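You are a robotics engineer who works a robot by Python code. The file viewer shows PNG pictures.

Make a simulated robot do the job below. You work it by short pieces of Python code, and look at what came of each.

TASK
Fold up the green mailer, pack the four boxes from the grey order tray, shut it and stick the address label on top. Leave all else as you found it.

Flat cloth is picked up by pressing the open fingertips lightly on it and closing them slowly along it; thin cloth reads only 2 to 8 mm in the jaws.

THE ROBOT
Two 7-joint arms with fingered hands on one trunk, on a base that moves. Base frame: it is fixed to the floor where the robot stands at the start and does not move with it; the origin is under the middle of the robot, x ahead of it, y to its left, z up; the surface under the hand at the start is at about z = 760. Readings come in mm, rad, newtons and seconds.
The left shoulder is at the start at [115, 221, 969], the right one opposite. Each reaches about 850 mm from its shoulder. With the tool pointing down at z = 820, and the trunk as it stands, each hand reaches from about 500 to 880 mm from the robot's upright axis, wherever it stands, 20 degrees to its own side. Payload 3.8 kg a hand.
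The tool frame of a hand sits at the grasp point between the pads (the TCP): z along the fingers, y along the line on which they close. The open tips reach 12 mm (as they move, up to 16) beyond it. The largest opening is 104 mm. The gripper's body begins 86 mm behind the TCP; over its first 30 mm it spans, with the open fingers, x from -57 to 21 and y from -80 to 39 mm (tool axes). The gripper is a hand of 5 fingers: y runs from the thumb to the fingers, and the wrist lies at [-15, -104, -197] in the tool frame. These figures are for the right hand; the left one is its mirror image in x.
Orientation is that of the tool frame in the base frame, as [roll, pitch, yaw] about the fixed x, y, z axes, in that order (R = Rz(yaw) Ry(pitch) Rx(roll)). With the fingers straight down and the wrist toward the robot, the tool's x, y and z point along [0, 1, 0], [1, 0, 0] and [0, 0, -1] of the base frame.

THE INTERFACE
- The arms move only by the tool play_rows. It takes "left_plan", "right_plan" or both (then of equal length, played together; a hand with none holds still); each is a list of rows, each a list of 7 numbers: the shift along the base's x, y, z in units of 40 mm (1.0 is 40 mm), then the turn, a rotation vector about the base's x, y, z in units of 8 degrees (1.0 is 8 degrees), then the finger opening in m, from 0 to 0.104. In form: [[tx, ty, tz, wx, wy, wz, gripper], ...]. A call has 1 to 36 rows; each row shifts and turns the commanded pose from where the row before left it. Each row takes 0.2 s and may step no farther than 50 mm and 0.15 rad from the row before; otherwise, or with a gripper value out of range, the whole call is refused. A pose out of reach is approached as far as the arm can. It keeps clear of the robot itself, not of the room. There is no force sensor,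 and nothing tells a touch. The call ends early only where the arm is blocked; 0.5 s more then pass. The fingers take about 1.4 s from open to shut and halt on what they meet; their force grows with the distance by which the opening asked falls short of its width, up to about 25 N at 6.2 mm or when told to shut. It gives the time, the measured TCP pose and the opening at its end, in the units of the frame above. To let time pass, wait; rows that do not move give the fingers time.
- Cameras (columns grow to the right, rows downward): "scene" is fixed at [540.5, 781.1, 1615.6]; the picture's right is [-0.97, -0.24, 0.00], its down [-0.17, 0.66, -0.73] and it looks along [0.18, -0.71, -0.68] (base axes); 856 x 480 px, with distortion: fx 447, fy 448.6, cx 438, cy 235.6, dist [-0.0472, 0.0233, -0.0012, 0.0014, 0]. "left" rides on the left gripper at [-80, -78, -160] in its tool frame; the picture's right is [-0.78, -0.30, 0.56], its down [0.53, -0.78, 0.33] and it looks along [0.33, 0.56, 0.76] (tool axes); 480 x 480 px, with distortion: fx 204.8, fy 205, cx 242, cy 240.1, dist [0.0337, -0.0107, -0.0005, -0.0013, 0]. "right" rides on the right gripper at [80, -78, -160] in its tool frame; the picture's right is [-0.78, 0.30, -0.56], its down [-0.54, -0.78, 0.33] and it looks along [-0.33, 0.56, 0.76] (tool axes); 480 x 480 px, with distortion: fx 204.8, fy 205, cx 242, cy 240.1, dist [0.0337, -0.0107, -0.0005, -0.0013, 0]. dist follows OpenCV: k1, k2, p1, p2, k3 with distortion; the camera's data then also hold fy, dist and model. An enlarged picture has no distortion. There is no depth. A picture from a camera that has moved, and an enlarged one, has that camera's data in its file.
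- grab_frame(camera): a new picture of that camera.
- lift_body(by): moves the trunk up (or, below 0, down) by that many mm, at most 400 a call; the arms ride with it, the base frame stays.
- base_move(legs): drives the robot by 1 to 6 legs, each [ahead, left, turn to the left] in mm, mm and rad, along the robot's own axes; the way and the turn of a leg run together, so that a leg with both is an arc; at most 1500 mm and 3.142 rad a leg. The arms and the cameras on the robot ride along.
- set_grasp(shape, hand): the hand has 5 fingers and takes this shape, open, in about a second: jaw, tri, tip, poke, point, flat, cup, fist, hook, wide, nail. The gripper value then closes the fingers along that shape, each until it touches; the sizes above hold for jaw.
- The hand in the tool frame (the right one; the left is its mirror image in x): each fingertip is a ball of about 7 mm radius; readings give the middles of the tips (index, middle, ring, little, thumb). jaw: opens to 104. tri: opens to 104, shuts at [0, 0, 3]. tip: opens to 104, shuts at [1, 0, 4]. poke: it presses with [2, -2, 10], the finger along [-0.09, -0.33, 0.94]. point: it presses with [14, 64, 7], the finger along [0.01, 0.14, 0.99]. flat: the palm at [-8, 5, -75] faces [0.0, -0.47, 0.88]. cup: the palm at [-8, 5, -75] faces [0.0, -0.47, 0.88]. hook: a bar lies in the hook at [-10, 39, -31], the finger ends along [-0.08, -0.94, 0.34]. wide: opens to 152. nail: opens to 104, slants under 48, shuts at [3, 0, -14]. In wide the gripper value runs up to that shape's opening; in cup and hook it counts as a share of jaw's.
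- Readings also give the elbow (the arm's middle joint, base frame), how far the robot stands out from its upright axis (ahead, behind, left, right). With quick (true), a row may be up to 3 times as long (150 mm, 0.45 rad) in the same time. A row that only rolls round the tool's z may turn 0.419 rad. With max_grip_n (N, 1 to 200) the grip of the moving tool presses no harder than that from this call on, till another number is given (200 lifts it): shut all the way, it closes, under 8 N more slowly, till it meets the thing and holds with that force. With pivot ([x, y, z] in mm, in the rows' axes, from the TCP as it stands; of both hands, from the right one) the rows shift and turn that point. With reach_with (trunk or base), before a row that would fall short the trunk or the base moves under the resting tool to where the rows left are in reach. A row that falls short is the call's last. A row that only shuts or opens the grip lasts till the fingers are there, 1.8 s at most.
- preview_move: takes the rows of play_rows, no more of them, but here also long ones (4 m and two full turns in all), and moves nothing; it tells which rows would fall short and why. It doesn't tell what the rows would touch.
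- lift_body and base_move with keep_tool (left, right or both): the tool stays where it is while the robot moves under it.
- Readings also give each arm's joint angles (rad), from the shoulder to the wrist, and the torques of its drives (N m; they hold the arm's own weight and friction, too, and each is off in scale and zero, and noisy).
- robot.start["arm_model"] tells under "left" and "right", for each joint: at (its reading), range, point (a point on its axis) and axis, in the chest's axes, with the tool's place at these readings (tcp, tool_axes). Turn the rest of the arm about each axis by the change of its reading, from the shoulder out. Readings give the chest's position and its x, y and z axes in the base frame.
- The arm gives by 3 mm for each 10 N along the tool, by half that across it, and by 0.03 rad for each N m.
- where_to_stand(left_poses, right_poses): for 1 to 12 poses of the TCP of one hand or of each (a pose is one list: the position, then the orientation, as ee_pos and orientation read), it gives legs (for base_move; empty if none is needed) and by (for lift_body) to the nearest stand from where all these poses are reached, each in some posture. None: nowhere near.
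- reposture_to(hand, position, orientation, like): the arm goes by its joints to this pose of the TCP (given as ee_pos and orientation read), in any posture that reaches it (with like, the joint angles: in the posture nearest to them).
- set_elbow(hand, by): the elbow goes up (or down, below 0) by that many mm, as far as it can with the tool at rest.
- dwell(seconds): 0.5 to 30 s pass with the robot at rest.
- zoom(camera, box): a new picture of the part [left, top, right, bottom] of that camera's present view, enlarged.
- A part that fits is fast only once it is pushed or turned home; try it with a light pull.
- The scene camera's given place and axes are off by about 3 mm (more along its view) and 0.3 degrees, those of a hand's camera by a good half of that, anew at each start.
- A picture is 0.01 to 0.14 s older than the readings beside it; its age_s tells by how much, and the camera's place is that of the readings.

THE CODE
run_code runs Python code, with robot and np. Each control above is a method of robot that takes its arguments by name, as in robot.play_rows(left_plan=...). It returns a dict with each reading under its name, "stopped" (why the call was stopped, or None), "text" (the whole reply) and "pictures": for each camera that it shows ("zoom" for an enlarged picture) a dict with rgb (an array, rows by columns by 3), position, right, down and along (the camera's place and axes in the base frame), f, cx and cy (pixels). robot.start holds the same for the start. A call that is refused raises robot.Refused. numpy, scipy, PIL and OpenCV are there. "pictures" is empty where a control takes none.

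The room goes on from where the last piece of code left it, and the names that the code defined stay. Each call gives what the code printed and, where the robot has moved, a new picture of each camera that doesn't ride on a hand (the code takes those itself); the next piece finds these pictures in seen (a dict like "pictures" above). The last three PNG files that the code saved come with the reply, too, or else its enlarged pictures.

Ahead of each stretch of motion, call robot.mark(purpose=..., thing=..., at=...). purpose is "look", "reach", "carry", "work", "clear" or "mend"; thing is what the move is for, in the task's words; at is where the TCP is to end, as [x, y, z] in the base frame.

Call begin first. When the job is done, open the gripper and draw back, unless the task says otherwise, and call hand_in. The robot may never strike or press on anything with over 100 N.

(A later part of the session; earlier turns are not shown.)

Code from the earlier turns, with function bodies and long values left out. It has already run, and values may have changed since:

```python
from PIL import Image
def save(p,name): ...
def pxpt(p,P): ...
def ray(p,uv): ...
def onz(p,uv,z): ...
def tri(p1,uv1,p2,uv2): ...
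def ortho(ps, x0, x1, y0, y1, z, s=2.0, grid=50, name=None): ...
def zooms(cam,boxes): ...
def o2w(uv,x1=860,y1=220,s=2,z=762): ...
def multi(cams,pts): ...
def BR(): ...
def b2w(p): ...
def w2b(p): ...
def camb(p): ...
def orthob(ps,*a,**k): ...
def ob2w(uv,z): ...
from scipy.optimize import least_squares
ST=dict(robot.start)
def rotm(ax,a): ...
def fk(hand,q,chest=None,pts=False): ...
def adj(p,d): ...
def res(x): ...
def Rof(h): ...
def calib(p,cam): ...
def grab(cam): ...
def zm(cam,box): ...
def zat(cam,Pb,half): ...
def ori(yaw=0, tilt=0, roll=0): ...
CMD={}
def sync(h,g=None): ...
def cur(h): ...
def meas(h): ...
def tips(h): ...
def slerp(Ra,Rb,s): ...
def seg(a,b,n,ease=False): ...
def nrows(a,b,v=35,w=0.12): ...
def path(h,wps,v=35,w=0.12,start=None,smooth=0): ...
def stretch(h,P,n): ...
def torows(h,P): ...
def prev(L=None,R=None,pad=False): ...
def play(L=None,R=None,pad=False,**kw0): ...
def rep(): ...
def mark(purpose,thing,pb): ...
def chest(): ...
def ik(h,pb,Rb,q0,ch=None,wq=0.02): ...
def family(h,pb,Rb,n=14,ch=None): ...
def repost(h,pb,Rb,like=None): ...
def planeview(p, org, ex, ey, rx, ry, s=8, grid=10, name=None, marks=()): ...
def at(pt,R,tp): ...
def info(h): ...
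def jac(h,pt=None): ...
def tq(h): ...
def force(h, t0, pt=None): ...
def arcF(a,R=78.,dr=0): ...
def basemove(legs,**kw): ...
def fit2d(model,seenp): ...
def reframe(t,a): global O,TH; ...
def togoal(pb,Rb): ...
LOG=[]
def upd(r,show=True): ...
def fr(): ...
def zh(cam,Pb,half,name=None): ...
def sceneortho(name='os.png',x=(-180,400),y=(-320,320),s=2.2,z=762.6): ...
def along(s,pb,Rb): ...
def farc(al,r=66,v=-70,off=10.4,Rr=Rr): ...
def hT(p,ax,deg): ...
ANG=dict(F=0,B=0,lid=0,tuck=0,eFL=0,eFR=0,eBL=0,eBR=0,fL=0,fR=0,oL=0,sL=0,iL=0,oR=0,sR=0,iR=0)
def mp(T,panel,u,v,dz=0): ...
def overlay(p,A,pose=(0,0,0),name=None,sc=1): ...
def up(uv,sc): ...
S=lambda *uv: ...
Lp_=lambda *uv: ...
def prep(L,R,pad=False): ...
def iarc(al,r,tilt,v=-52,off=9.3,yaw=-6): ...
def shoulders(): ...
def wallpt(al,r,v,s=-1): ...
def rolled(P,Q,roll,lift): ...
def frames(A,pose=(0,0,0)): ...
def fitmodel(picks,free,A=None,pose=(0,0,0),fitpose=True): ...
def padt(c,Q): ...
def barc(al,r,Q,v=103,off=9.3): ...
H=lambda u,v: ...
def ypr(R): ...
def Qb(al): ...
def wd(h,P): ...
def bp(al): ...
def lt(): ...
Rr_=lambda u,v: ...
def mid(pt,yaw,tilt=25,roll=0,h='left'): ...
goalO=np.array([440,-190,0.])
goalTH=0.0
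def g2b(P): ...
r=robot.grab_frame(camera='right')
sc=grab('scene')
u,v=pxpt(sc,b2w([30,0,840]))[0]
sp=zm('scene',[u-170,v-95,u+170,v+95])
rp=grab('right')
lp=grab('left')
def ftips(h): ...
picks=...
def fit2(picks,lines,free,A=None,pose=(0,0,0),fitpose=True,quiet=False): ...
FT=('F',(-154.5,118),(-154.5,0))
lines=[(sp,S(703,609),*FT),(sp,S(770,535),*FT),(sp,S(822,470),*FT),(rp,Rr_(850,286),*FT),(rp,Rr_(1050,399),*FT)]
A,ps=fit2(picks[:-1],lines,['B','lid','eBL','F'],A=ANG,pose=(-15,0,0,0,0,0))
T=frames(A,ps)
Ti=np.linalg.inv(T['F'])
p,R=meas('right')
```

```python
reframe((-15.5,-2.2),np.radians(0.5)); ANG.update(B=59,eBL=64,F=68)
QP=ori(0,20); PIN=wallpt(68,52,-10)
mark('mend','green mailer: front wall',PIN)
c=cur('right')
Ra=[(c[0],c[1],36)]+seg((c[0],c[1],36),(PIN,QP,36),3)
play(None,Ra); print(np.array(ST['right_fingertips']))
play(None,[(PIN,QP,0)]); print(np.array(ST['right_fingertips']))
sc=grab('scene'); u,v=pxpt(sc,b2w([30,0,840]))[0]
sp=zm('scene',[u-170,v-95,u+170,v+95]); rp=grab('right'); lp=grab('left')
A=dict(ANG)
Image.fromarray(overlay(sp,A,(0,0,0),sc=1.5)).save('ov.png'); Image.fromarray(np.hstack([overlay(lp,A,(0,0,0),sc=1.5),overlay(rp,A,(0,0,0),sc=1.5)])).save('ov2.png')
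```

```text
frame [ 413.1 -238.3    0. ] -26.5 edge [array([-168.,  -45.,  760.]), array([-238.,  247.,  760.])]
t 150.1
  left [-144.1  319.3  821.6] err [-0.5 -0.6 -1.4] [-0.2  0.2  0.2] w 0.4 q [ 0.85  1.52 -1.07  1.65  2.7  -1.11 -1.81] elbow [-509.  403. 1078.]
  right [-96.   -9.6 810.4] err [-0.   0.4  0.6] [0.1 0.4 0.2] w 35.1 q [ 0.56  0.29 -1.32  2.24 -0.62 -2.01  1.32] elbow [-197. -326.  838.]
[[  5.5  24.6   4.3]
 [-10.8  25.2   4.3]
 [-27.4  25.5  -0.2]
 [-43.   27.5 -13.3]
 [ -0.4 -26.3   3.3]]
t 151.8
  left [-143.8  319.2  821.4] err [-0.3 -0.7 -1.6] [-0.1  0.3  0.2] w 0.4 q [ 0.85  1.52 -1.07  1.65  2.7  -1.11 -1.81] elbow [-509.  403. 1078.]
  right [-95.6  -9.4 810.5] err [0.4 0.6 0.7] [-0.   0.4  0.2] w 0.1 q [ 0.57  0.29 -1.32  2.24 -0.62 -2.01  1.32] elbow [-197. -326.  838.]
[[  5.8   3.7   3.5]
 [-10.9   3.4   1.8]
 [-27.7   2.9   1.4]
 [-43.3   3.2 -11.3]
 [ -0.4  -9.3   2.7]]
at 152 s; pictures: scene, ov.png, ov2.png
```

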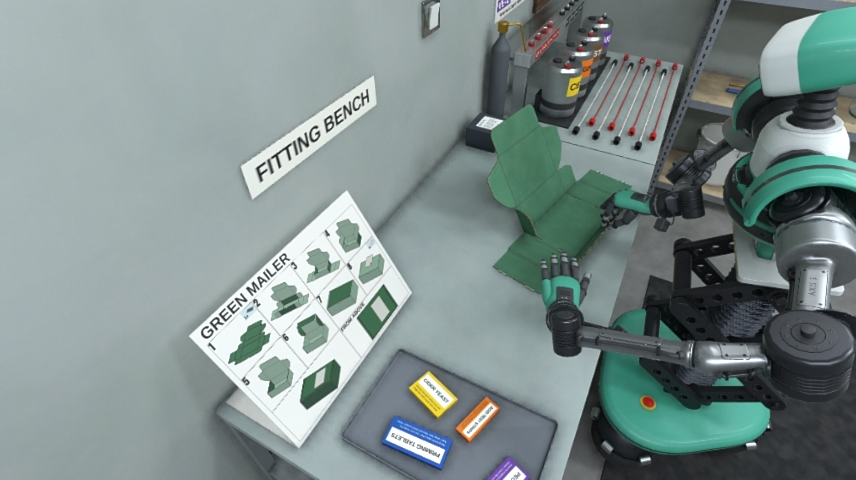

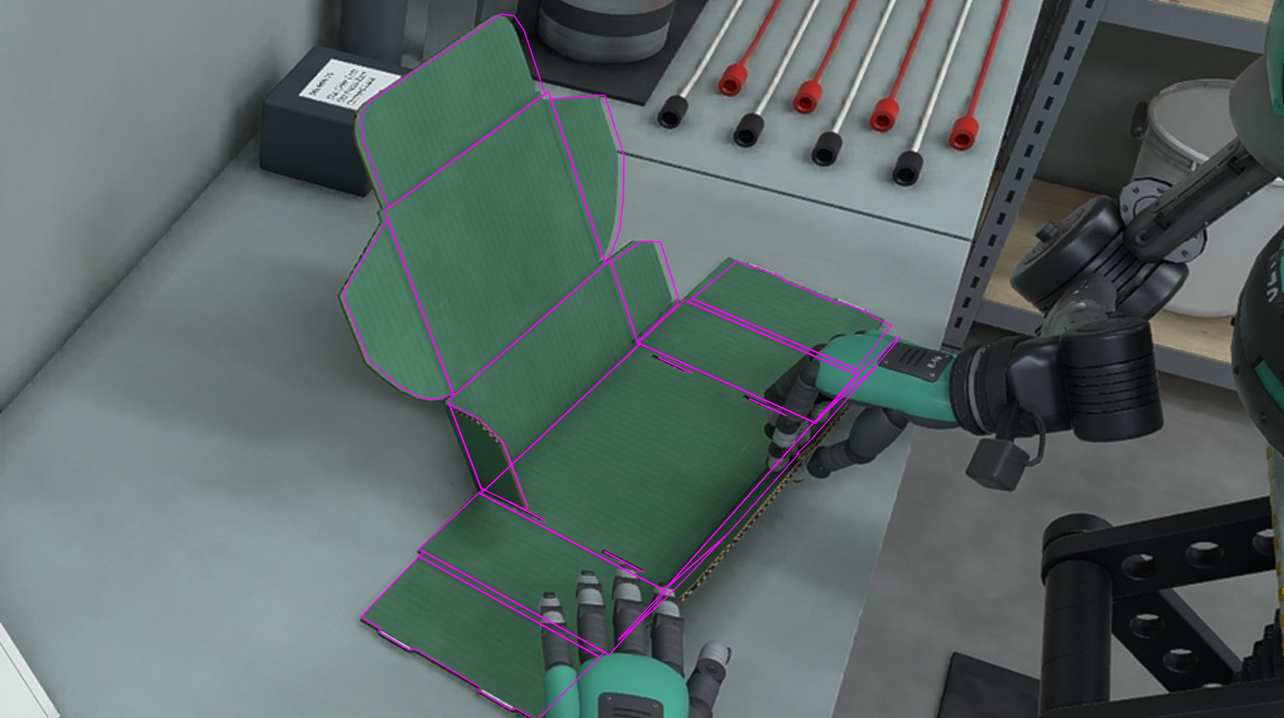

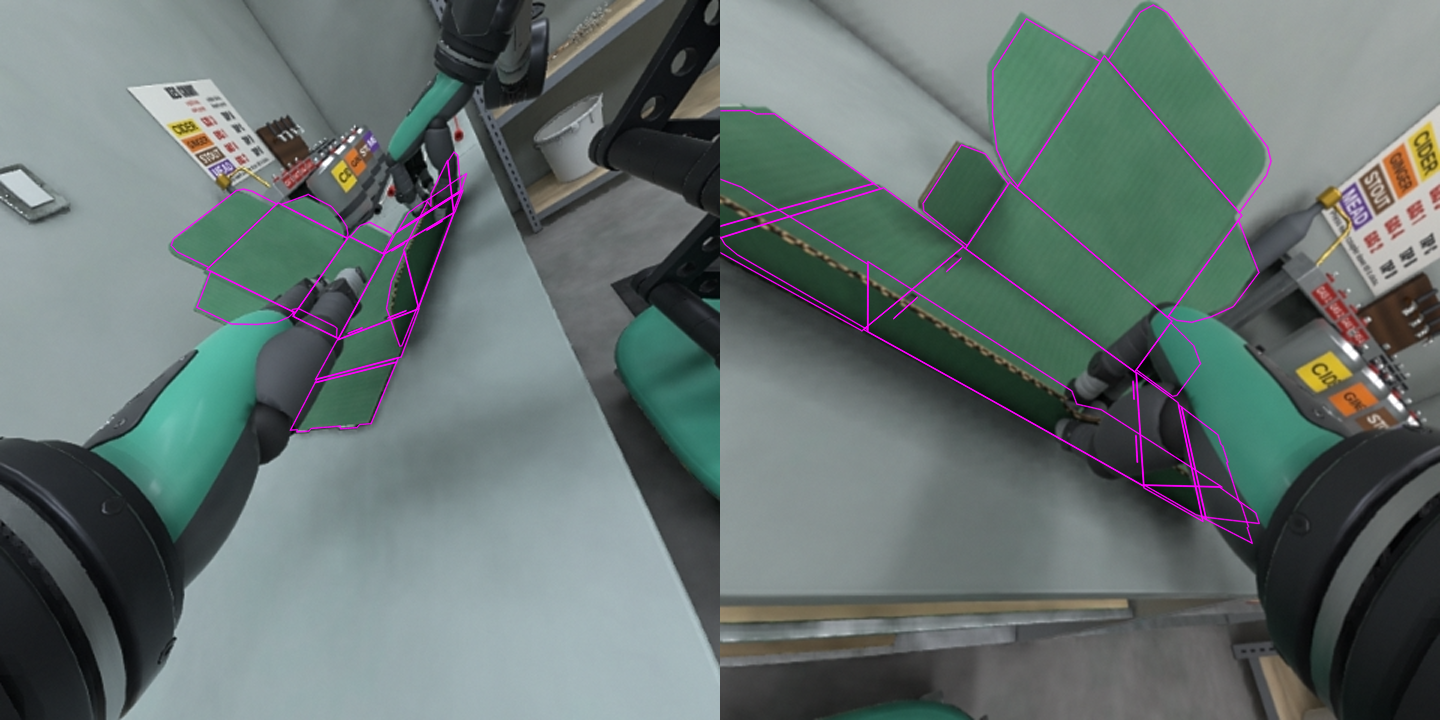

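```python
c=cur('right'); QP=ori(0,9); PIN=wallpt(74,52,-10)
n=8; Ra=[]
for i in range(1,n+1):
    s=i/n; s=0.5*s+0.5*(3*s*s-2*s**3)
    p=c[0]*(1-s)+PIN*s+[0,0,1.5*np.sin(np.pi*s)]; Q=slerp(c[1],QP,s)
    Ra.append((*along(s,p,Q),0))
La=seg(cur('left'),g2b(mid((-150,175,850),-92)),n,ease=True)
r=prev(La,Ra)
if 'fall short' not in r['text']:
    mark('carry','green mailer',Ra[-1][0])
    play(La,Ra)
    O=goalO.copy(); TH=goalTH; ANG.update(F=74)
    sc=grab('scene'); u,v=pxpt(sc,b2w([30,0,840]))[0]
    sp=zm('scene',[u-170,v-95,u+170,v+95]); rp=grab('right'); lp=grab('left')
    A=dict(ANG)
    Image.fromarray(overlay(sp,A,(0,0,0),sc=1.5)).save('ov.png'); Image.fromarray(np.hstack([overlay(lp,A,(0,0,0),sc=1.5),overlay(rp,A,(0,0,0),sc=1.5)])).save('ov2.png')
    print(tips('left').round(0),tips('right').round(0))
```

```text
preview 8 rows: every row is in reach
left fingertips at the last pose, as now bent (base frame): [[273.0, -4.0, 848.0], [296.0, -16.0, 847.0], [318.0, -7.0, 847.0], [341.0, 17.0, 850.0], [247.0, 43.0, 851.0]]
right fingertips at the last pose, as now bent (base frame): [[357.0, -195.0, 802.0], [357.0, -212.0, 804.0], [357.0, -229.0, 805.0], [354.0, -244.0, 818.0], [345.0, -201.0, 801.0]]
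t 153.9
  left [-255.7  220.6  792.3] err [-0.9  0.1 -0.7] [0.3 0.  0.1] w 0.4 q [ 0.72  1.82 -1.29  2.12  2.87 -0.85 -2.16] elbow [-558.  386. 1146.]
  right [-74.7   4.8 813.2] err [-0.4 -1.   1.6] [ 0.1 -0.2 -0.2] w 0.1 q [ 0.5   0.41 -1.02  2.34 -0.16 -1.65  0.92] elbow [-194. -366.  842.]
[[-171.  186.  854.]
 [-149.  174.  854.]
 [-126.  183.  854.]
 [-104.  207.  857.]
 [-198.  234.  858.]] [[ -86.   -4.  809.]
 [ -90.  -21.  812.]
 [ -95.  -38.  815.]
 [ -93.  -52.  826.]
 [-100.   -9.  810.]]
at 154 s; pictures: scene, ov.png, ov2.png
```

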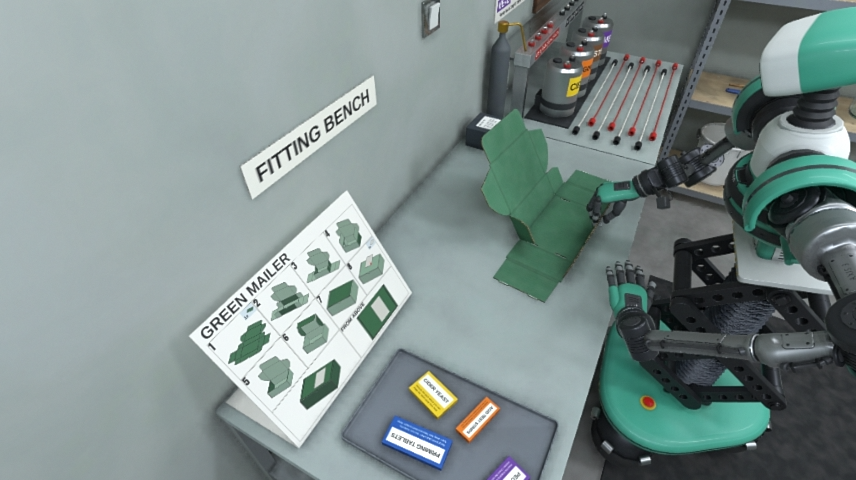

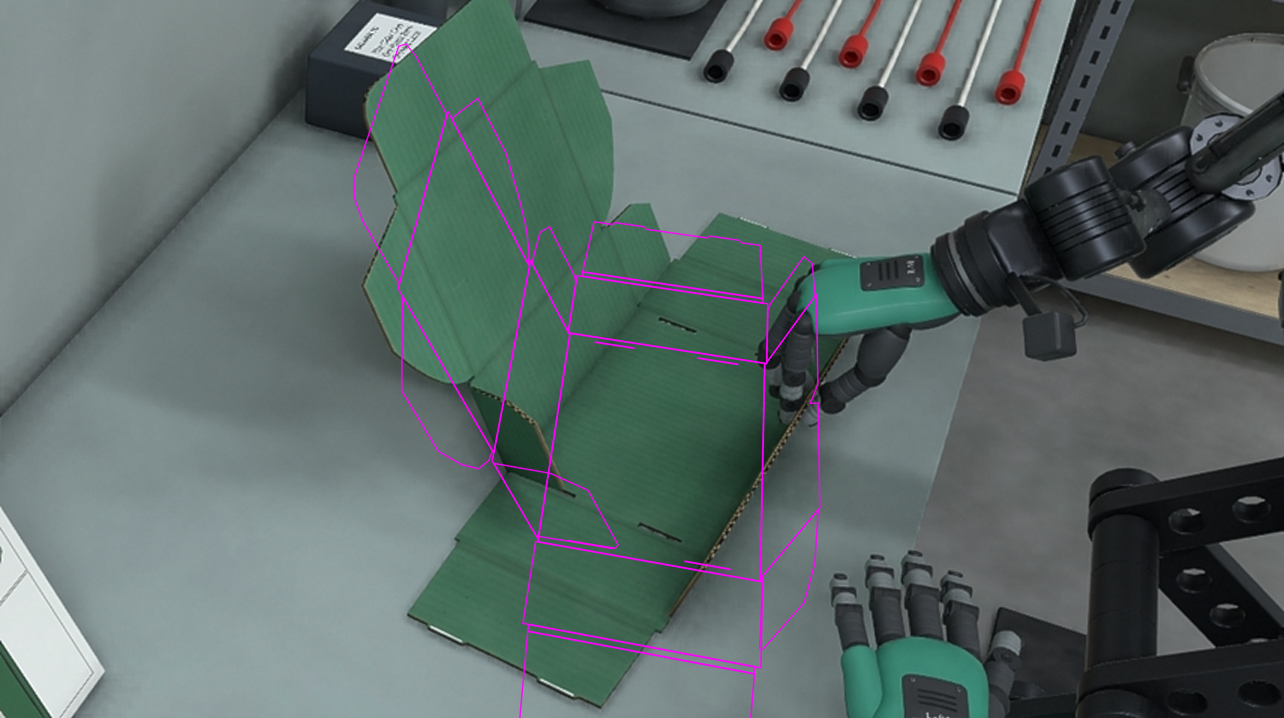

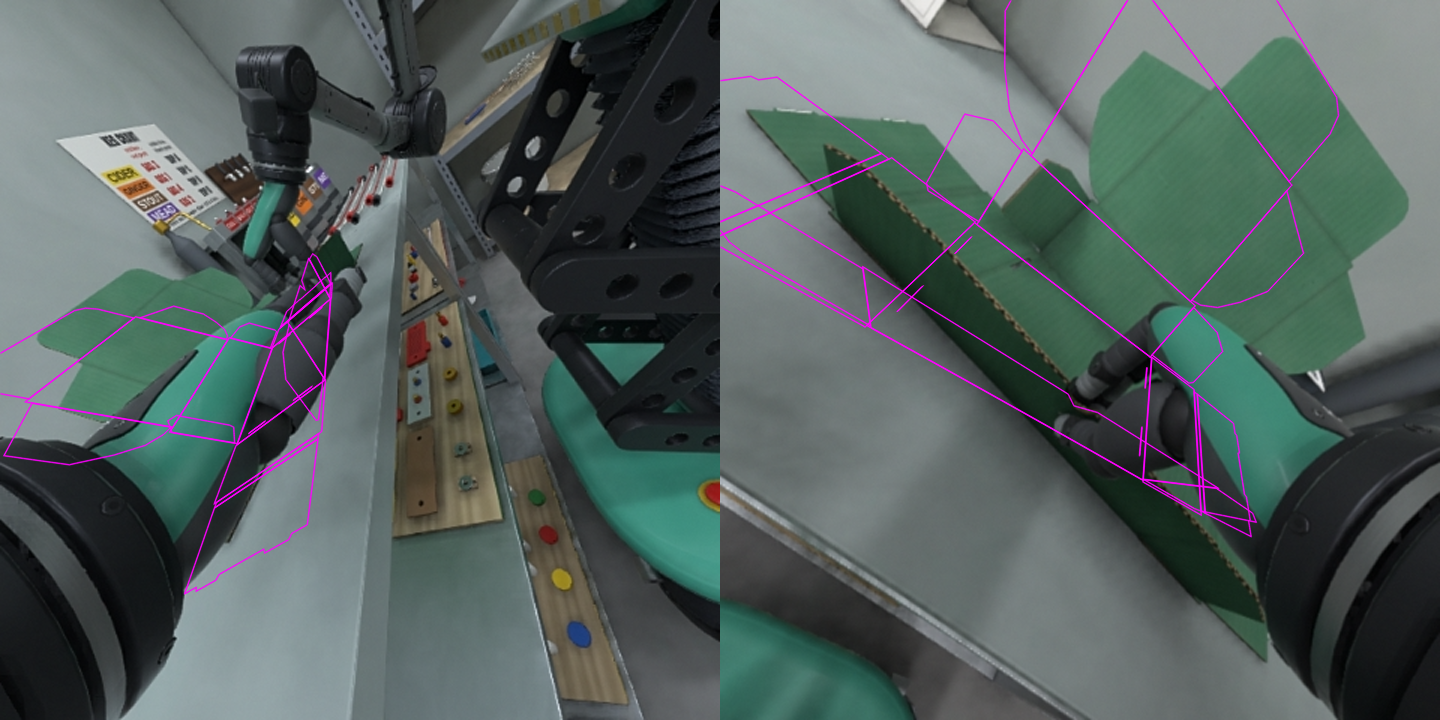

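```python
c=cur('right'); print(c[0],ypr(c[1]))
mark('carry','green mailer',c[0]+[0,0,7])
play(None,[(c[0]+[0,0,4],c[1],0),(c[0]+[0,0,7],c[1],0)])
sc=grab('scene'); u,v=pxpt(sc,b2w([30,0,840]))[0]
sp=zm('scene',[u-170,v-95,u+170,v+95]); rp=grab('right'); lp=grab('left')
A=dict(ANG)
Image.fromarray(overlay(sp,A,(0,0,0),sc=1.5)).save('ov.png'); Image.fromarray(np.hstack([overlay(lp,A,(0,0,0),sc=1.5),overlay(rp,A,(0,0,0),sc=1.5)])).save('ov2.png')
print(tips('right').round(0)); print(O,TH,cur('right')[0],meas('right')[0])
```

```text
[-90.8331425  -10.         811.58560819] [ 0.  0. -0.]
t 154.8
  left [-157.4  262.8  792.1] err [-0.9  0.1 -0.9] [ 0.2 -0.2  0.1] w 0.4 q [ 0.72  1.82 -1.29  2.12  2.87 -0.86 -2.16] elbow [-354.  545. 1142.]
  right [-90.2 -10.7 818.9] err [ 0.6 -0.7  0.3] [-0.1 -0.1 -0. ] w 0.1 q [ 0.51  0.4  -1.01  2.35 -0.16 -1.67  0.91] elbow [-362. -287.  845.]
[[-85.  -4. 814.]
 [-87. -21. 818.]
 [-93. -37. 819.]
 [-92. -52. 831.]
 [-98.  -9. 816.]]
[ 440. -190.    0.] 0.0 [-90.8331425  -10.         818.58560819] [-90.2 -10.7 818.9]
at 155 s; pictures: scene, ov.png, ov2.png
```

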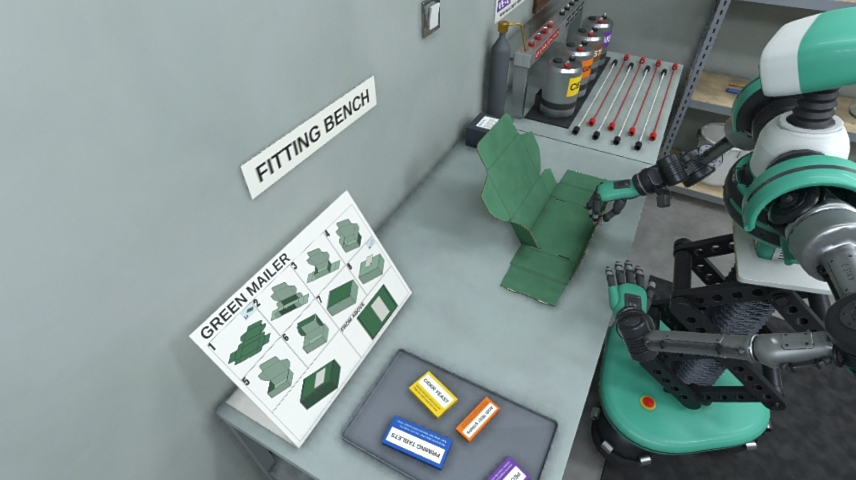

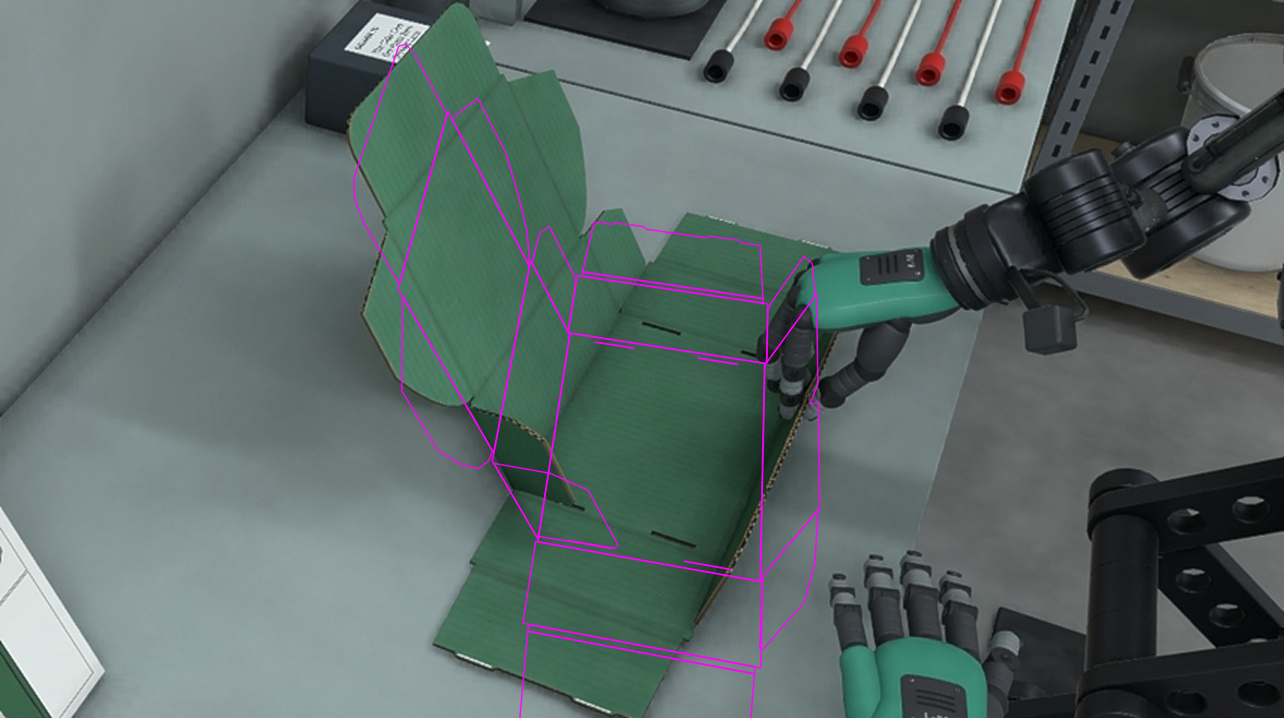

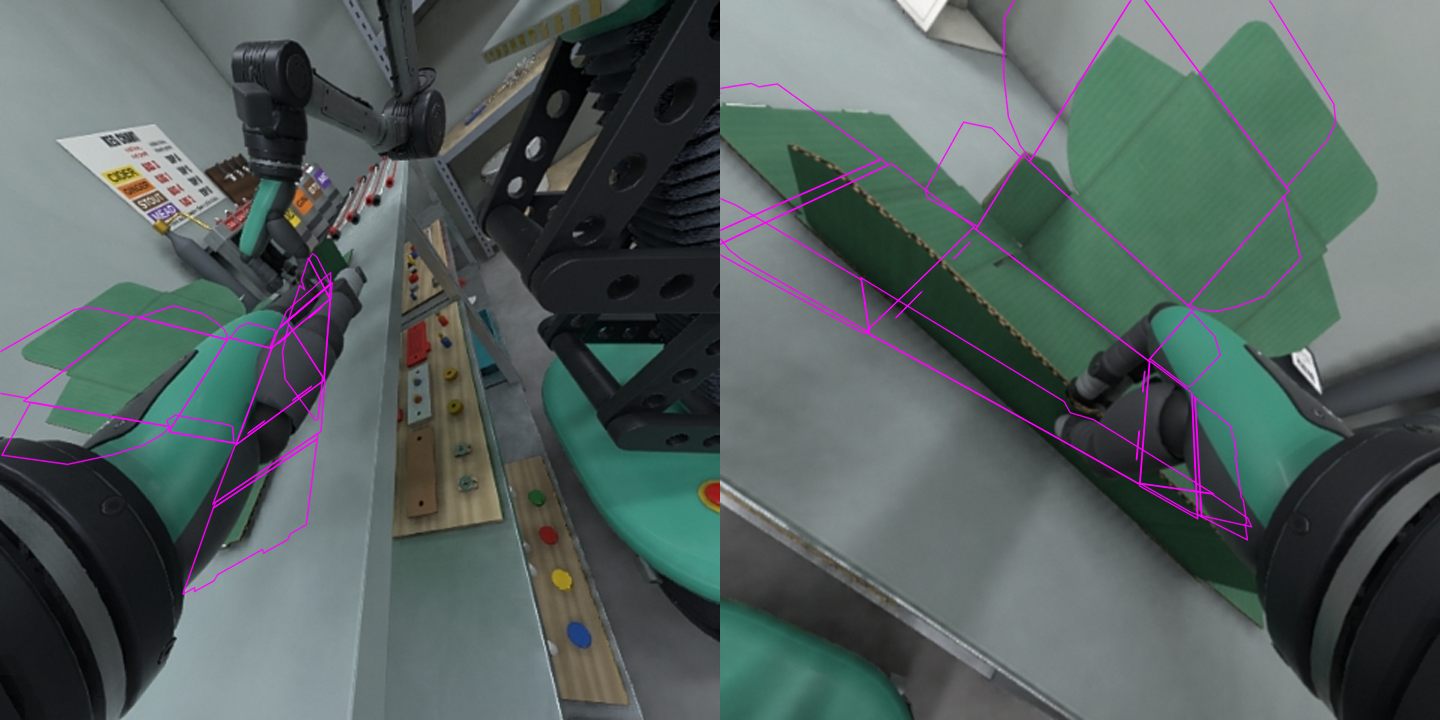

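```python
picks=[(sp,S(643,323),'floor',56,-114),(sp,S(680,334),'floor',25,-114),(sp,S(741,351),'floor',-25,-114),(sp,S(584,508),'floor',25,114),(sp,S(652,532),'floor',-25,114),(sp,S(695,546),'floor',-56,114),
(sp,S(686,213),'iR',70.7,-281.3),(sp,S(433,643),'iL',70.7,281.3),(rp,Rr_(890,116),'iL',70.7,281.3),(rp,Rr_(1262,628),'iR',-70.7,-281.3),
(sp,S(554,70),'fR',273,-178),(sp,S(362,313),'fL',273,178),(sp,S(385,222),'lid',304,108),(rp,Rr_(1192,73),'lid',304,108),(rp,Rr_(1119,36),'fL',273,178),(sp,S(621,209),'eBR',136.5,-190),(sp,S(546,438),'eBL',136.5,190),(sp,S(576,501),'eBL',84,190),(rp,Rr_(789,145),'eFL',-136.5,190),(sp,S(696,622),'eFL',-84,190)]
lines=[(sp,S(775,480),*FT),(sp,S(805,420),*FT),(rp,Rr_(950,263),*FT),(rp,Rr_(1050,362),*FT)]
A,ps=fit2(picks,lines,['B','lid','eBL','F','eFL'],A=ANG,pose=(0,-20,-13,0,0,0))
Image.fromarray(overlay(sp,A,ps,sc=1.5)).save('ov.png'); Image.fromarray(np.hstack([overlay(lp,A,ps,sc=1.5),overlay(rp,A,ps,sc=1.5)])).save('ov2.png')
T=frames(A,ps)
for k,u,v in [('floor',-76.5,120),('floor',76.5,120),('floor',76.5,-120),('floor',-76.5,-120)]: print(k,u,v,mp(T,k,u,v).round(1))
Ti=np.linalg.inv(T['F']); print([(Ti@np.append(t,1))[:3].round(0)-[-76.5,0,761.6] for t in tips('right')])
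```

```text
pose [ -5.3 -20.8 -14.5   3.7   0.6   2.3] {'B': 59.9, 'lid': -0.2, 'eBL': 65.6, 'F': 75.7, 'eFL': -0.5} res [0.7 0.1 0.6 1.3 0.1 0.1 1.3 1.  0.8 1.1 2.2 0.8 1.1 2.9 0.4 1.3 1.  0.8
 1.7 0.6] [-0.  -2.3  1.8  1. ]
floor -76.5 120 [-49.3 114.5 768.3]
floor 76.5 120 [ 98.7  76.2 762.1]
floor 76.5 -120 [  38.6 -156.2  762.2]
floor -76.5 -120 [-109.4 -117.8  768.4]
[array([-45.5,  -4. ,   4.4]), array([-49.5, -20. ,   8.4]), array([-50.5, -38. ,   6.4]), array([-61.5, -52. ,  13.4]), array([-49.5, -11. ,  -6.6])]
at 155 s; pictures: ov.png, ov2.png
```

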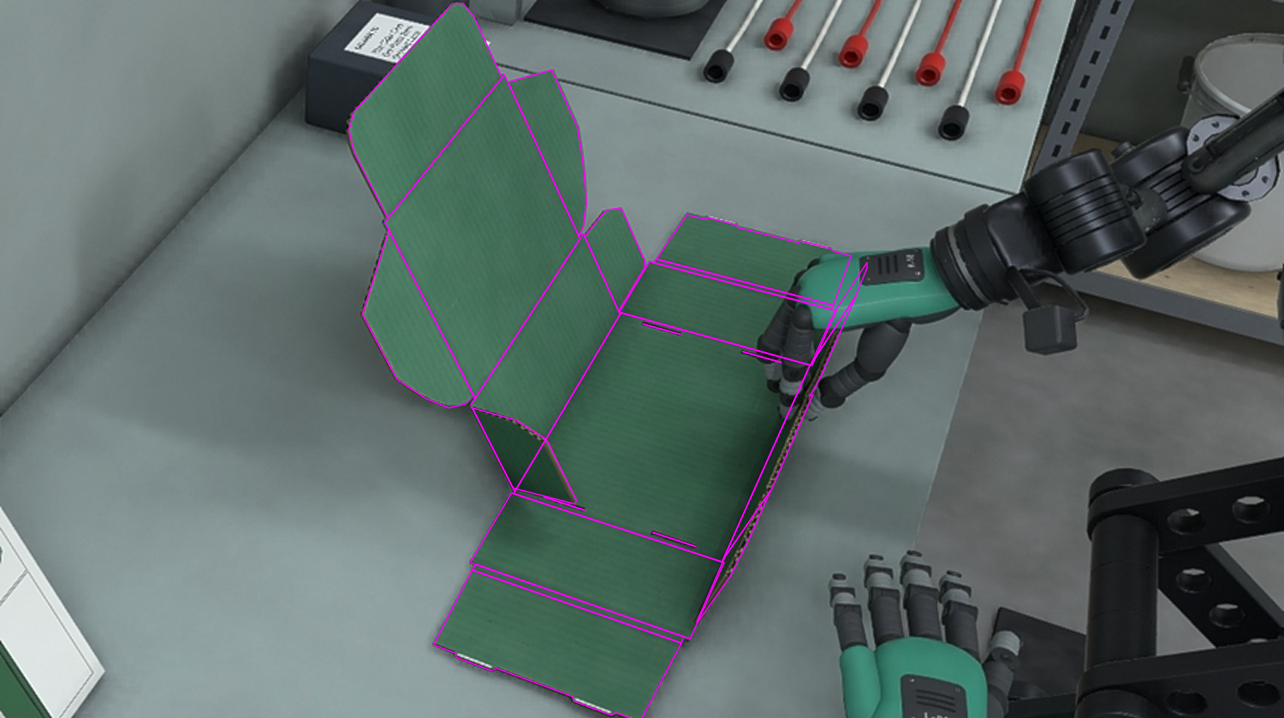

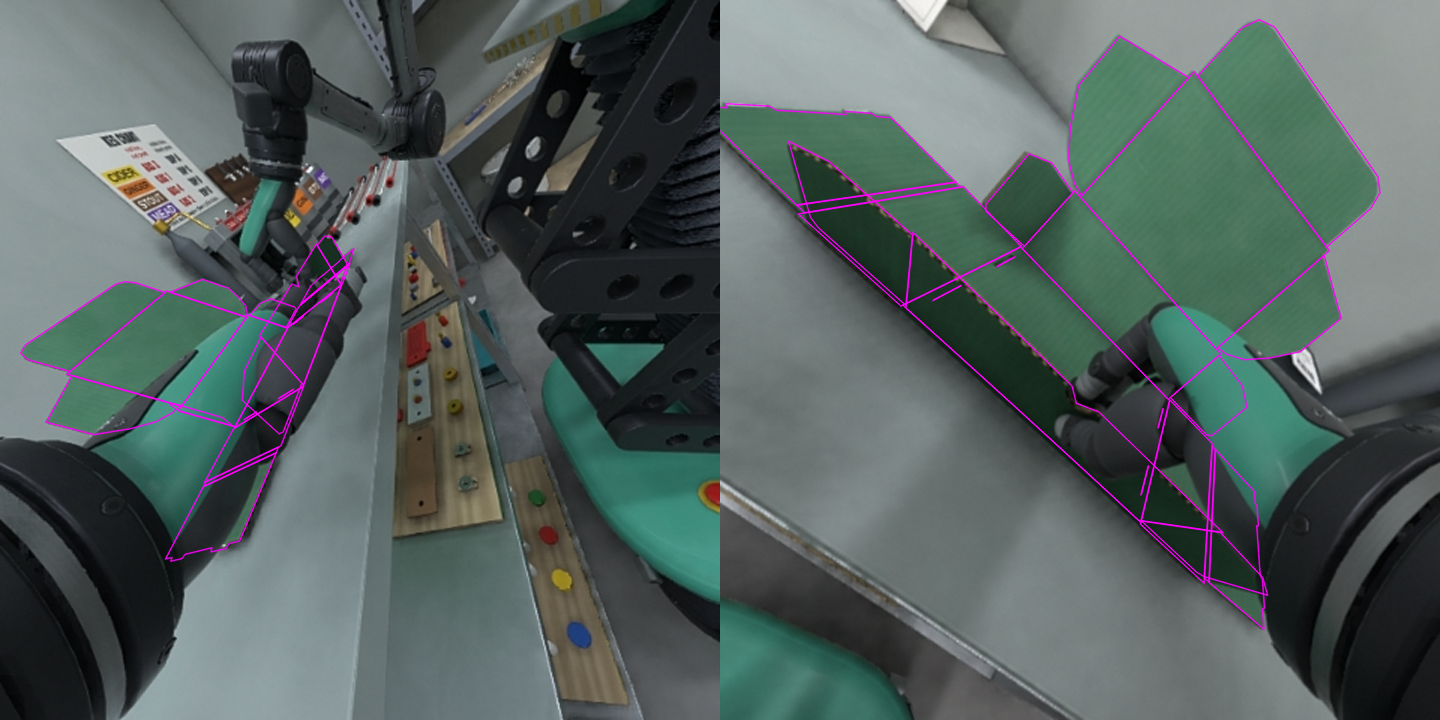

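```python
reframe((-5.0,-20.8),np.radians(-14.5)); ANG.update(B=60,eBL=65,F=77,eFL=0)
c=cur('right'); print(c[0],ypr(c[1]),tips('left').round(0),ypr(cur('left')[1]))
RH=(np.array([c[0][0]+1,c[0][1],804.5]),c[1],0)
y=-79
La=path('left',[mid((-160,138,820),y),mid((-135,134,807),y)],v=36)+[mid(p,y) for p in [(-108,134,806),(-80,134,806),(-53,134,807),(-32,130,808),(-26,117,808),(-26,106,808),(-26,98,808),(-26,98,808)]]
Ra=seg(c,RH,2); 
r=prev(La,Ra,pad=True)
if 'fall short' not in r['text']:
    mark('work','green mailer: front left ear',La[-1][0])
    play(La,Ra,pad=True)
    sc=grab('scene'); u,v=pxpt(sc,b2w([30,0,840]))[0]
    sp=zm('scene',[u-170,v-95,u+170,v+95]); rp=grab('right'); lp=grab('left')
    A=dict(ANG); A['eFL']=125
    Image.fromarray(overlay(sp,A,(0,0,0),sc=1.5)).save('ov.png'); Image.fromarray(np.hstack([overlay(lp,A,(0,0,0),sc=1.5),overlay(rp,A,(0,0,0),sc=1.5)])).save('ov2.png')
    print(tips('left').round(0),tips('right').round(0))
```

```text
frame [ 435.  -210.8    0. ] -14.5 edge [array([-189.,  -42.,  760.]), array([-196.,  258.,  760.])]
[-85.80325842 -11.03490805 818.58560819] [14.5  9.  -0. ] [[-213.  159.  854.]
 [-189.  153.  854.]
 [-169.  167.  854.]
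 [-153.  196.  857.]
 [-251.  198.  858.]] [-77.5  25.   -0. ]
preview 11 rows: every row is in reach
left fingertips at the last pose, as now bent (base frame): [[418.0, -98.0, 806.0], [440.0, -110.0, 805.0], [463.0, -102.0, 805.0], [486.0, -78.0, 808.0], [392.0, -50.0, 809.0]]
right fingertips at the last pose, as now bent (base frame): [[360.0, -195.0, 794.0], [357.0, -211.0, 797.0], [352.0, -228.0, 799.0], [352.0, -243.0, 810.0], [346.0, -199.0, 795.0]]
t 157.5
  left [-53.6 183.2 750.1] err [-1.5  1.2 -0.9] [-0.1  0.   0.4] w 0.4 q [ 0.93  1.19 -1.21  1.65  2.48 -0.9  -1.7 ] elbow [-366.  444. 1013.]
  right [-83.9  -9.6 810.7] err [0.9 1.4 6.2] [ 0.5 -0.7 -0.4] w 0.1 q [ 0.49  0.41 -1.02  2.33 -0.18 -1.63  0.92] elbow [-285. -348.  842.]
[[-49. 105. 814.]
 [-25.  99. 813.]
 [ -7. 112. 814.]
 [ 11. 142. 815.]
 [-87. 146. 816.]] [[-79.  -2. 807.]
 [-78. -19. 809.]
 [-82. -36. 812.]
 [-76. -51. 823.]
 [-92. -10. 807.]]
at 157 s; pictures: scene, ov.png, ov2.png
```

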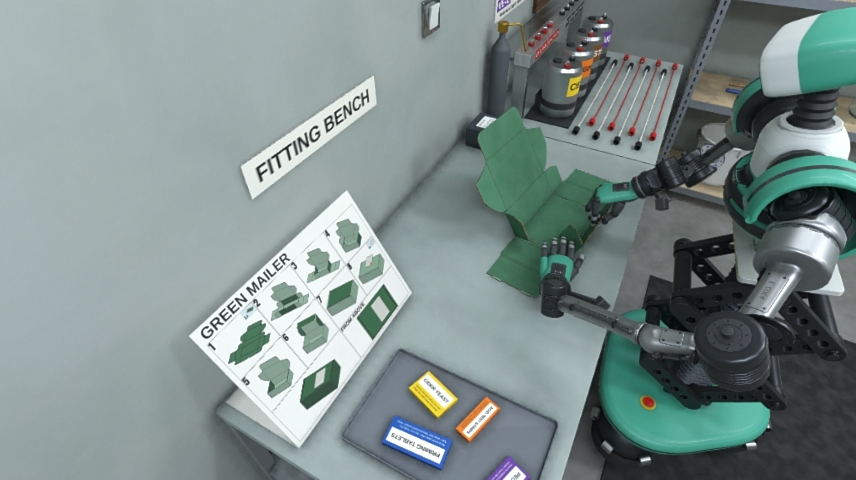

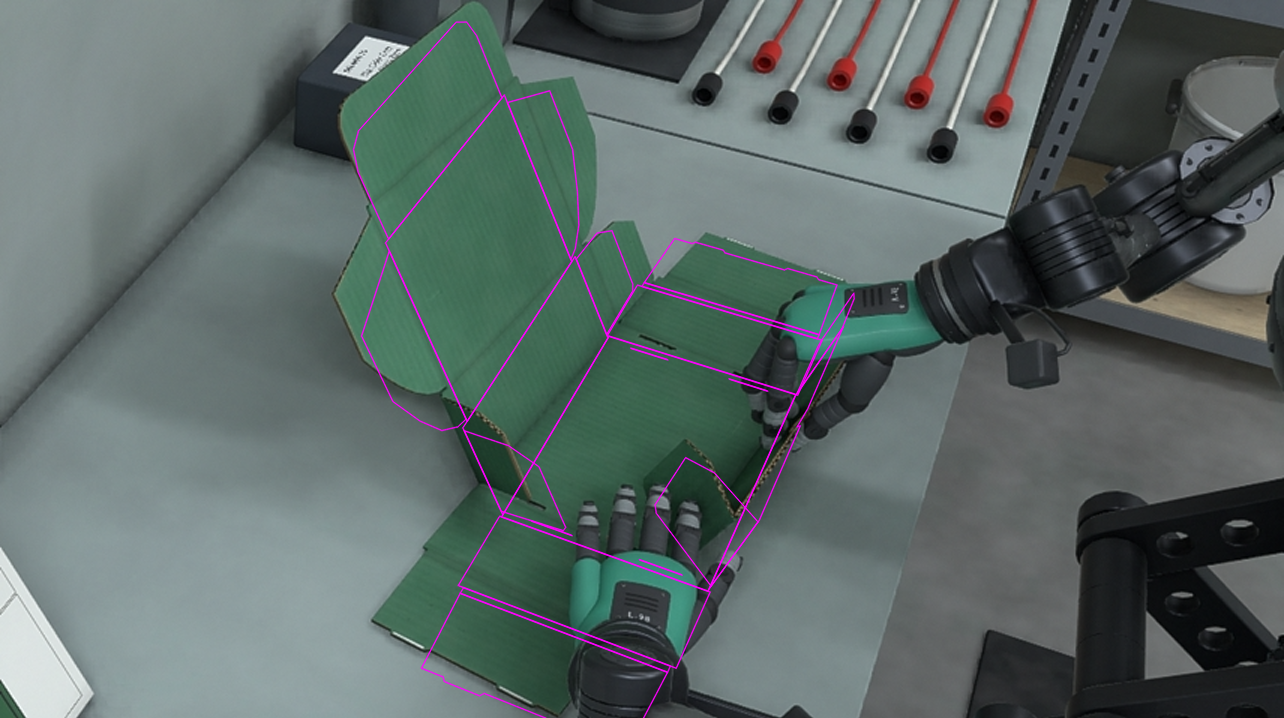

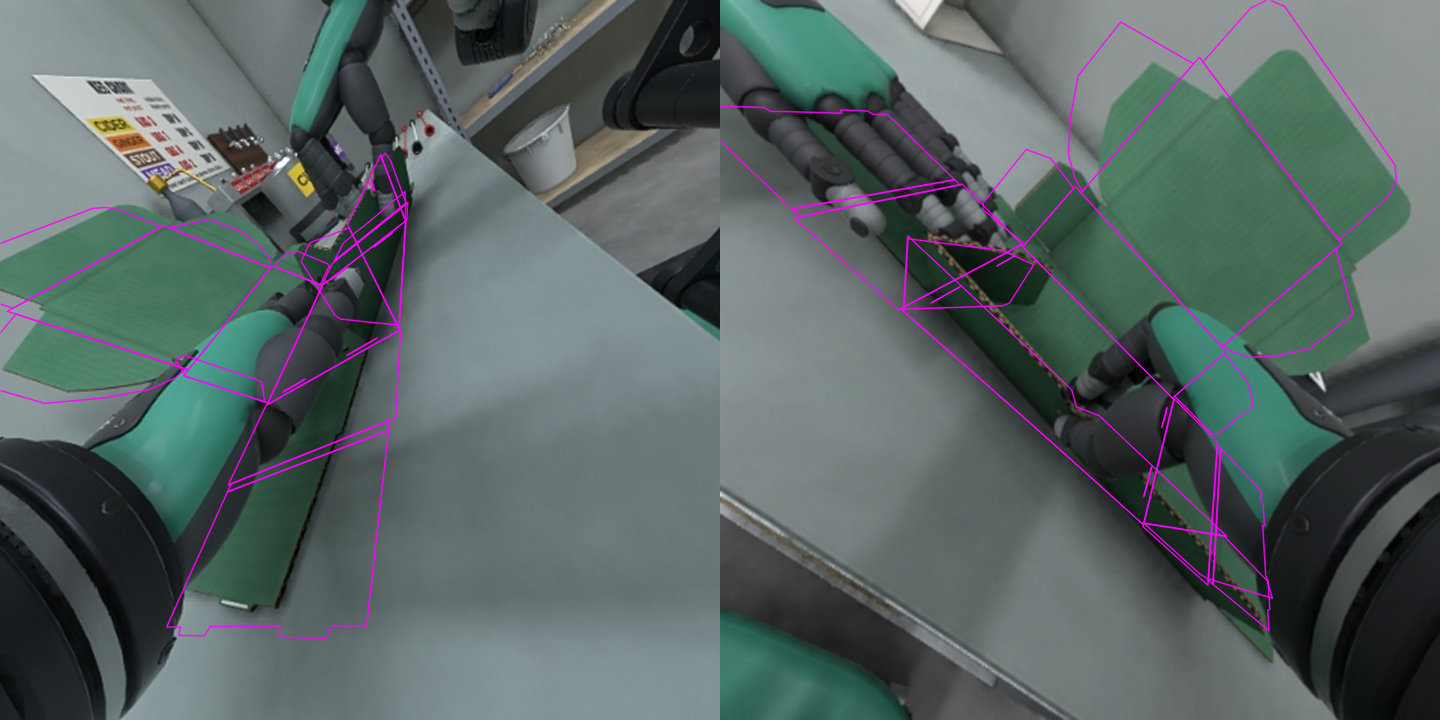

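```python
picks=[(sp,S(641,336),'floor',56,-114),(sp,S(676,349),'floor',25,-114),(sp,S(545,507),'floor',25,114),
(sp,S(706,233),'iR',70.7,-281.3),(sp,S(372,620),'iL',70.7,281.3),(lp,S(279,607),'iL',-70.7,281.3),(rp,Rr_(1273,661),'iR',-70.7,-281.3),
(sp,S(573,79),'fR',273,-178),(sp,S(335,294),'fL',273,178),(sp,S(368,206),'lid',304,108),(rp,Rr_(1222,97),'lid',304,108),(rp,Rr_(1154,62),'fL',273,178),(sp,S(632,222),'eBR',136.5,-190),(sp,S(502,437),'eBL',136.5,190),(sp,S(533,500),'eBL',84,190),
(sp,S(688,439),'eFL',-136.5,190),(sp,S(646,476),'eFL',-84,190),(sp,S(738,516),'F',-154.5,118),(rp,Rr_(928,235),'F',-154.5,118),(rp,Rr_(1053,270),'eFL',-136.5,190)]
A=dict(ANG); A['eFL']=120
A,ps=fit2(picks,[],['B','lid','eBL','F','eFL'],A=A,pose=(0,-15,-7,0,0,0))
Image.fromarray(overlay(sp,A,ps,sc=1.5)).save('ov.png')
T=frames(A,ps); Ti=np.linalg.inv(T['F']); print([(Ti@np.append(t,1))[:3].round(0)-[-76.5,0,761.6] for t in tips('right')])
```

```text
pose [ 11.9 -11.9  -6.9   0.9  -0.    0.5] {'B': 59.6, 'lid': -0.5, 'eBL': 63.3, 'F': 65.8, 'eFL': 130.5} res [1.1 1.  1.8 1.1 1.1 0.1 0.9 2.5 0.7 1.8 2.5 1.4 1.9 1.1 2.4 0.2 0.9 0.4
 1.2 0.7] []
[array([-46.5,  -1. ,   4.4]), array([-46.5, -18. ,   7.4]), array([-50.5, -35. ,   7.4]), array([-56.5, -49. ,  18.4]), array([-51.5, -10. ,  -7.6])]
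at 157 s; pictures: ov.png
```

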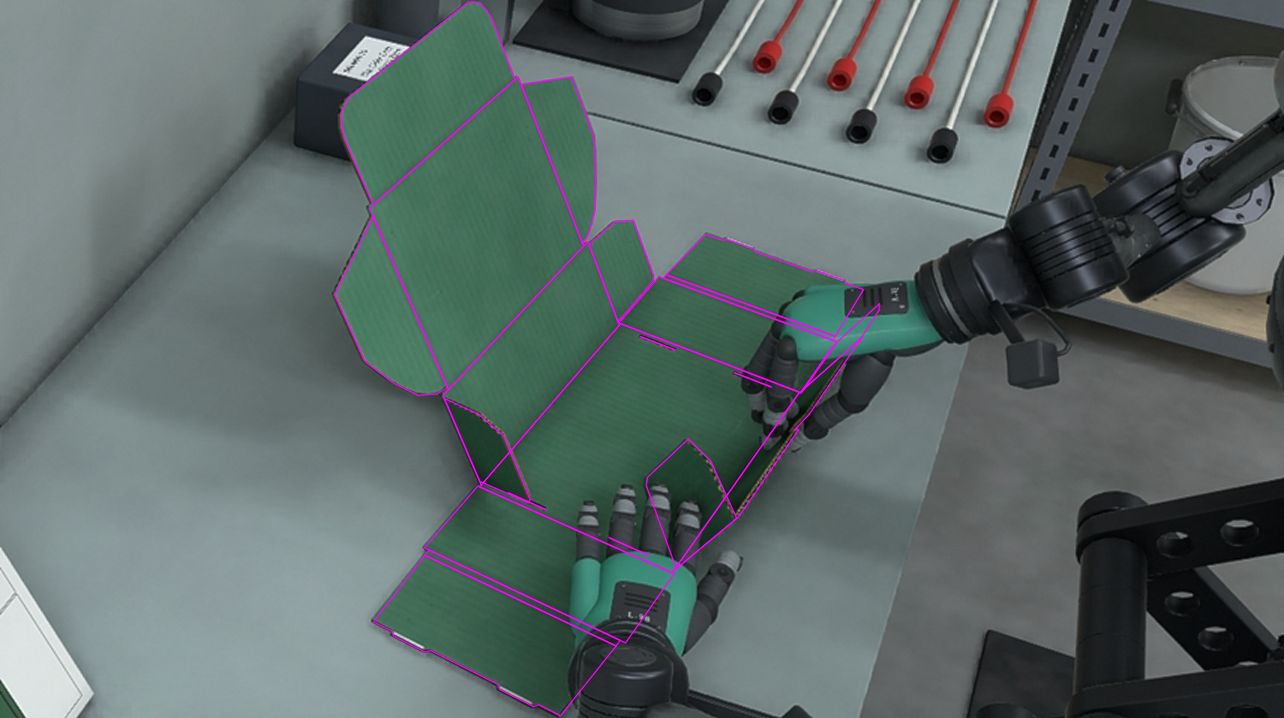

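```python
reframe((11.9,-11.9),np.radians(-6.9)); ANG.update(B=60,eBL=64,F=67,eFL=66)
c=cur('right'); print(c[0].round(1),meas('right')[0].round(1),ypr(c[1]),tips('left').round(0),ypr(cur('left')[1]))
m=meas('right')[0]
P0=np.array([m[0]+1,m[1],812.0]); Q0=ori(5,14)
La=path('left',[mid((-52,155,815),-72,22),mid((-35,235,815),-72,17),mid((-20,305,800),-72,16),mid((-16,312,775),-72,16)],v=38,smooth=1)
n=len(La)
Pr,Qr=rolled(P0,Q0,8,1)
Ra=[c]+seg(c,(P0,Q0,0),n-3)+seg((P0,Q0,0),(Pr,Qr,0),3)
print(n,len(Ra),[wd('left',p)[0] for p in La],b2w(wd('left',La[-1])[1]))
r=prev(La,Ra,pad=True)
if 'fall short' not in r['text']:
    mark('reach','green mailer: left side wall',La[-1][0])
    play(La,Ra,pad=True)
    sc=grab('scene'); u,v=pxpt(sc,b2w([30,60,820]))[0]
    sp=zm('scene',[u-170,v-95,u+170,v+95]); rp=grab('right'); lp=grab('left')
    A=dict(ANG); A['oR']=8; ps=(0,0,0,17,8,0)
    Image.fromarray(overlay(sp,A,ps,sc=1.5)).save('ov.png'); Image.fromarray(np.hstack([overlay(lp,A,ps,sc=1.5),overlay(rp,A,ps,sc=1.5)])).save('ov2.png')
    print(tips('left').round(0),tips('right').round(0))
```

```text
frame [ 443.5 -225.3    0. ] -21.4 edge [array([-195.,  -54.,  760.]), array([-239.,  243.,  760.])]
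[-96.1 -10.8 804.5] [-95.3  -9.2 810.7] [21.4  9.   0. ] [[ -75.  109.  814.]
 [ -50.  106.  813.]
 [ -34.  121.  814.]
 [ -19.  152.  815.]
 [-117.  145.  816.]] [-72.1  25.    0. ]
8 9 [np.float64(468.0), np.float64(477.0), np.float64(490.0), np.float64(506.0), np.float64(526.0), np.float64(552.0), np.float64(578.0), np.float64(597.0)] [562.65563125 319.82043259 893.        ]
preview 9 rows: every row is in reach
left fingertips at the last pose, as now bent (base frame): [[527.0, 81.0, 775.0], [548.0, 70.0, 772.0], [570.0, 77.0, 775.0], [594.0, 101.0, 780.0], [500.0, 128.0, 785.0]]
right fingertips at the last pose, as now bent (base frame): [[362.0, -203.0, 819.0], [352.0, -218.0, 819.0], [342.0, -231.0, 819.0], [338.0, -248.0, 827.0], [347.0, -203.0, 818.0]]
t 159.8
  left [-56.5 401.2 730.9] err [-2.   1.6 -1.5] [-0.2  0.   0.2] w 0.4 q [ 1.15  0.91 -1.16  0.67  2.32 -1.52 -1.96] elbow [-350.  377.  997.]
  right [-94.5 -16.3 828.3] err [-0.2  1.   0.3] [-0.2  0.1  0.3] w 0.1 q [ 0.44  0.36 -1.05  2.36 -0.42 -1.72  1.16] elbow [-270. -356.  830.]
[[-41. 317. 782.]
 [-16. 313. 779.]
 [  1. 328. 782.]
 [ 15. 359. 787.]
 [-82. 351. 792.]] [[ -92.  -10.  825.]
 [ -90.  -27.  826.]
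 [ -92.  -42.  824.]
 [ -93.  -59.  835.]
 [-103.  -18.  823.]]
at 160 s; pictures: scene, ov.png, ov2.png
```

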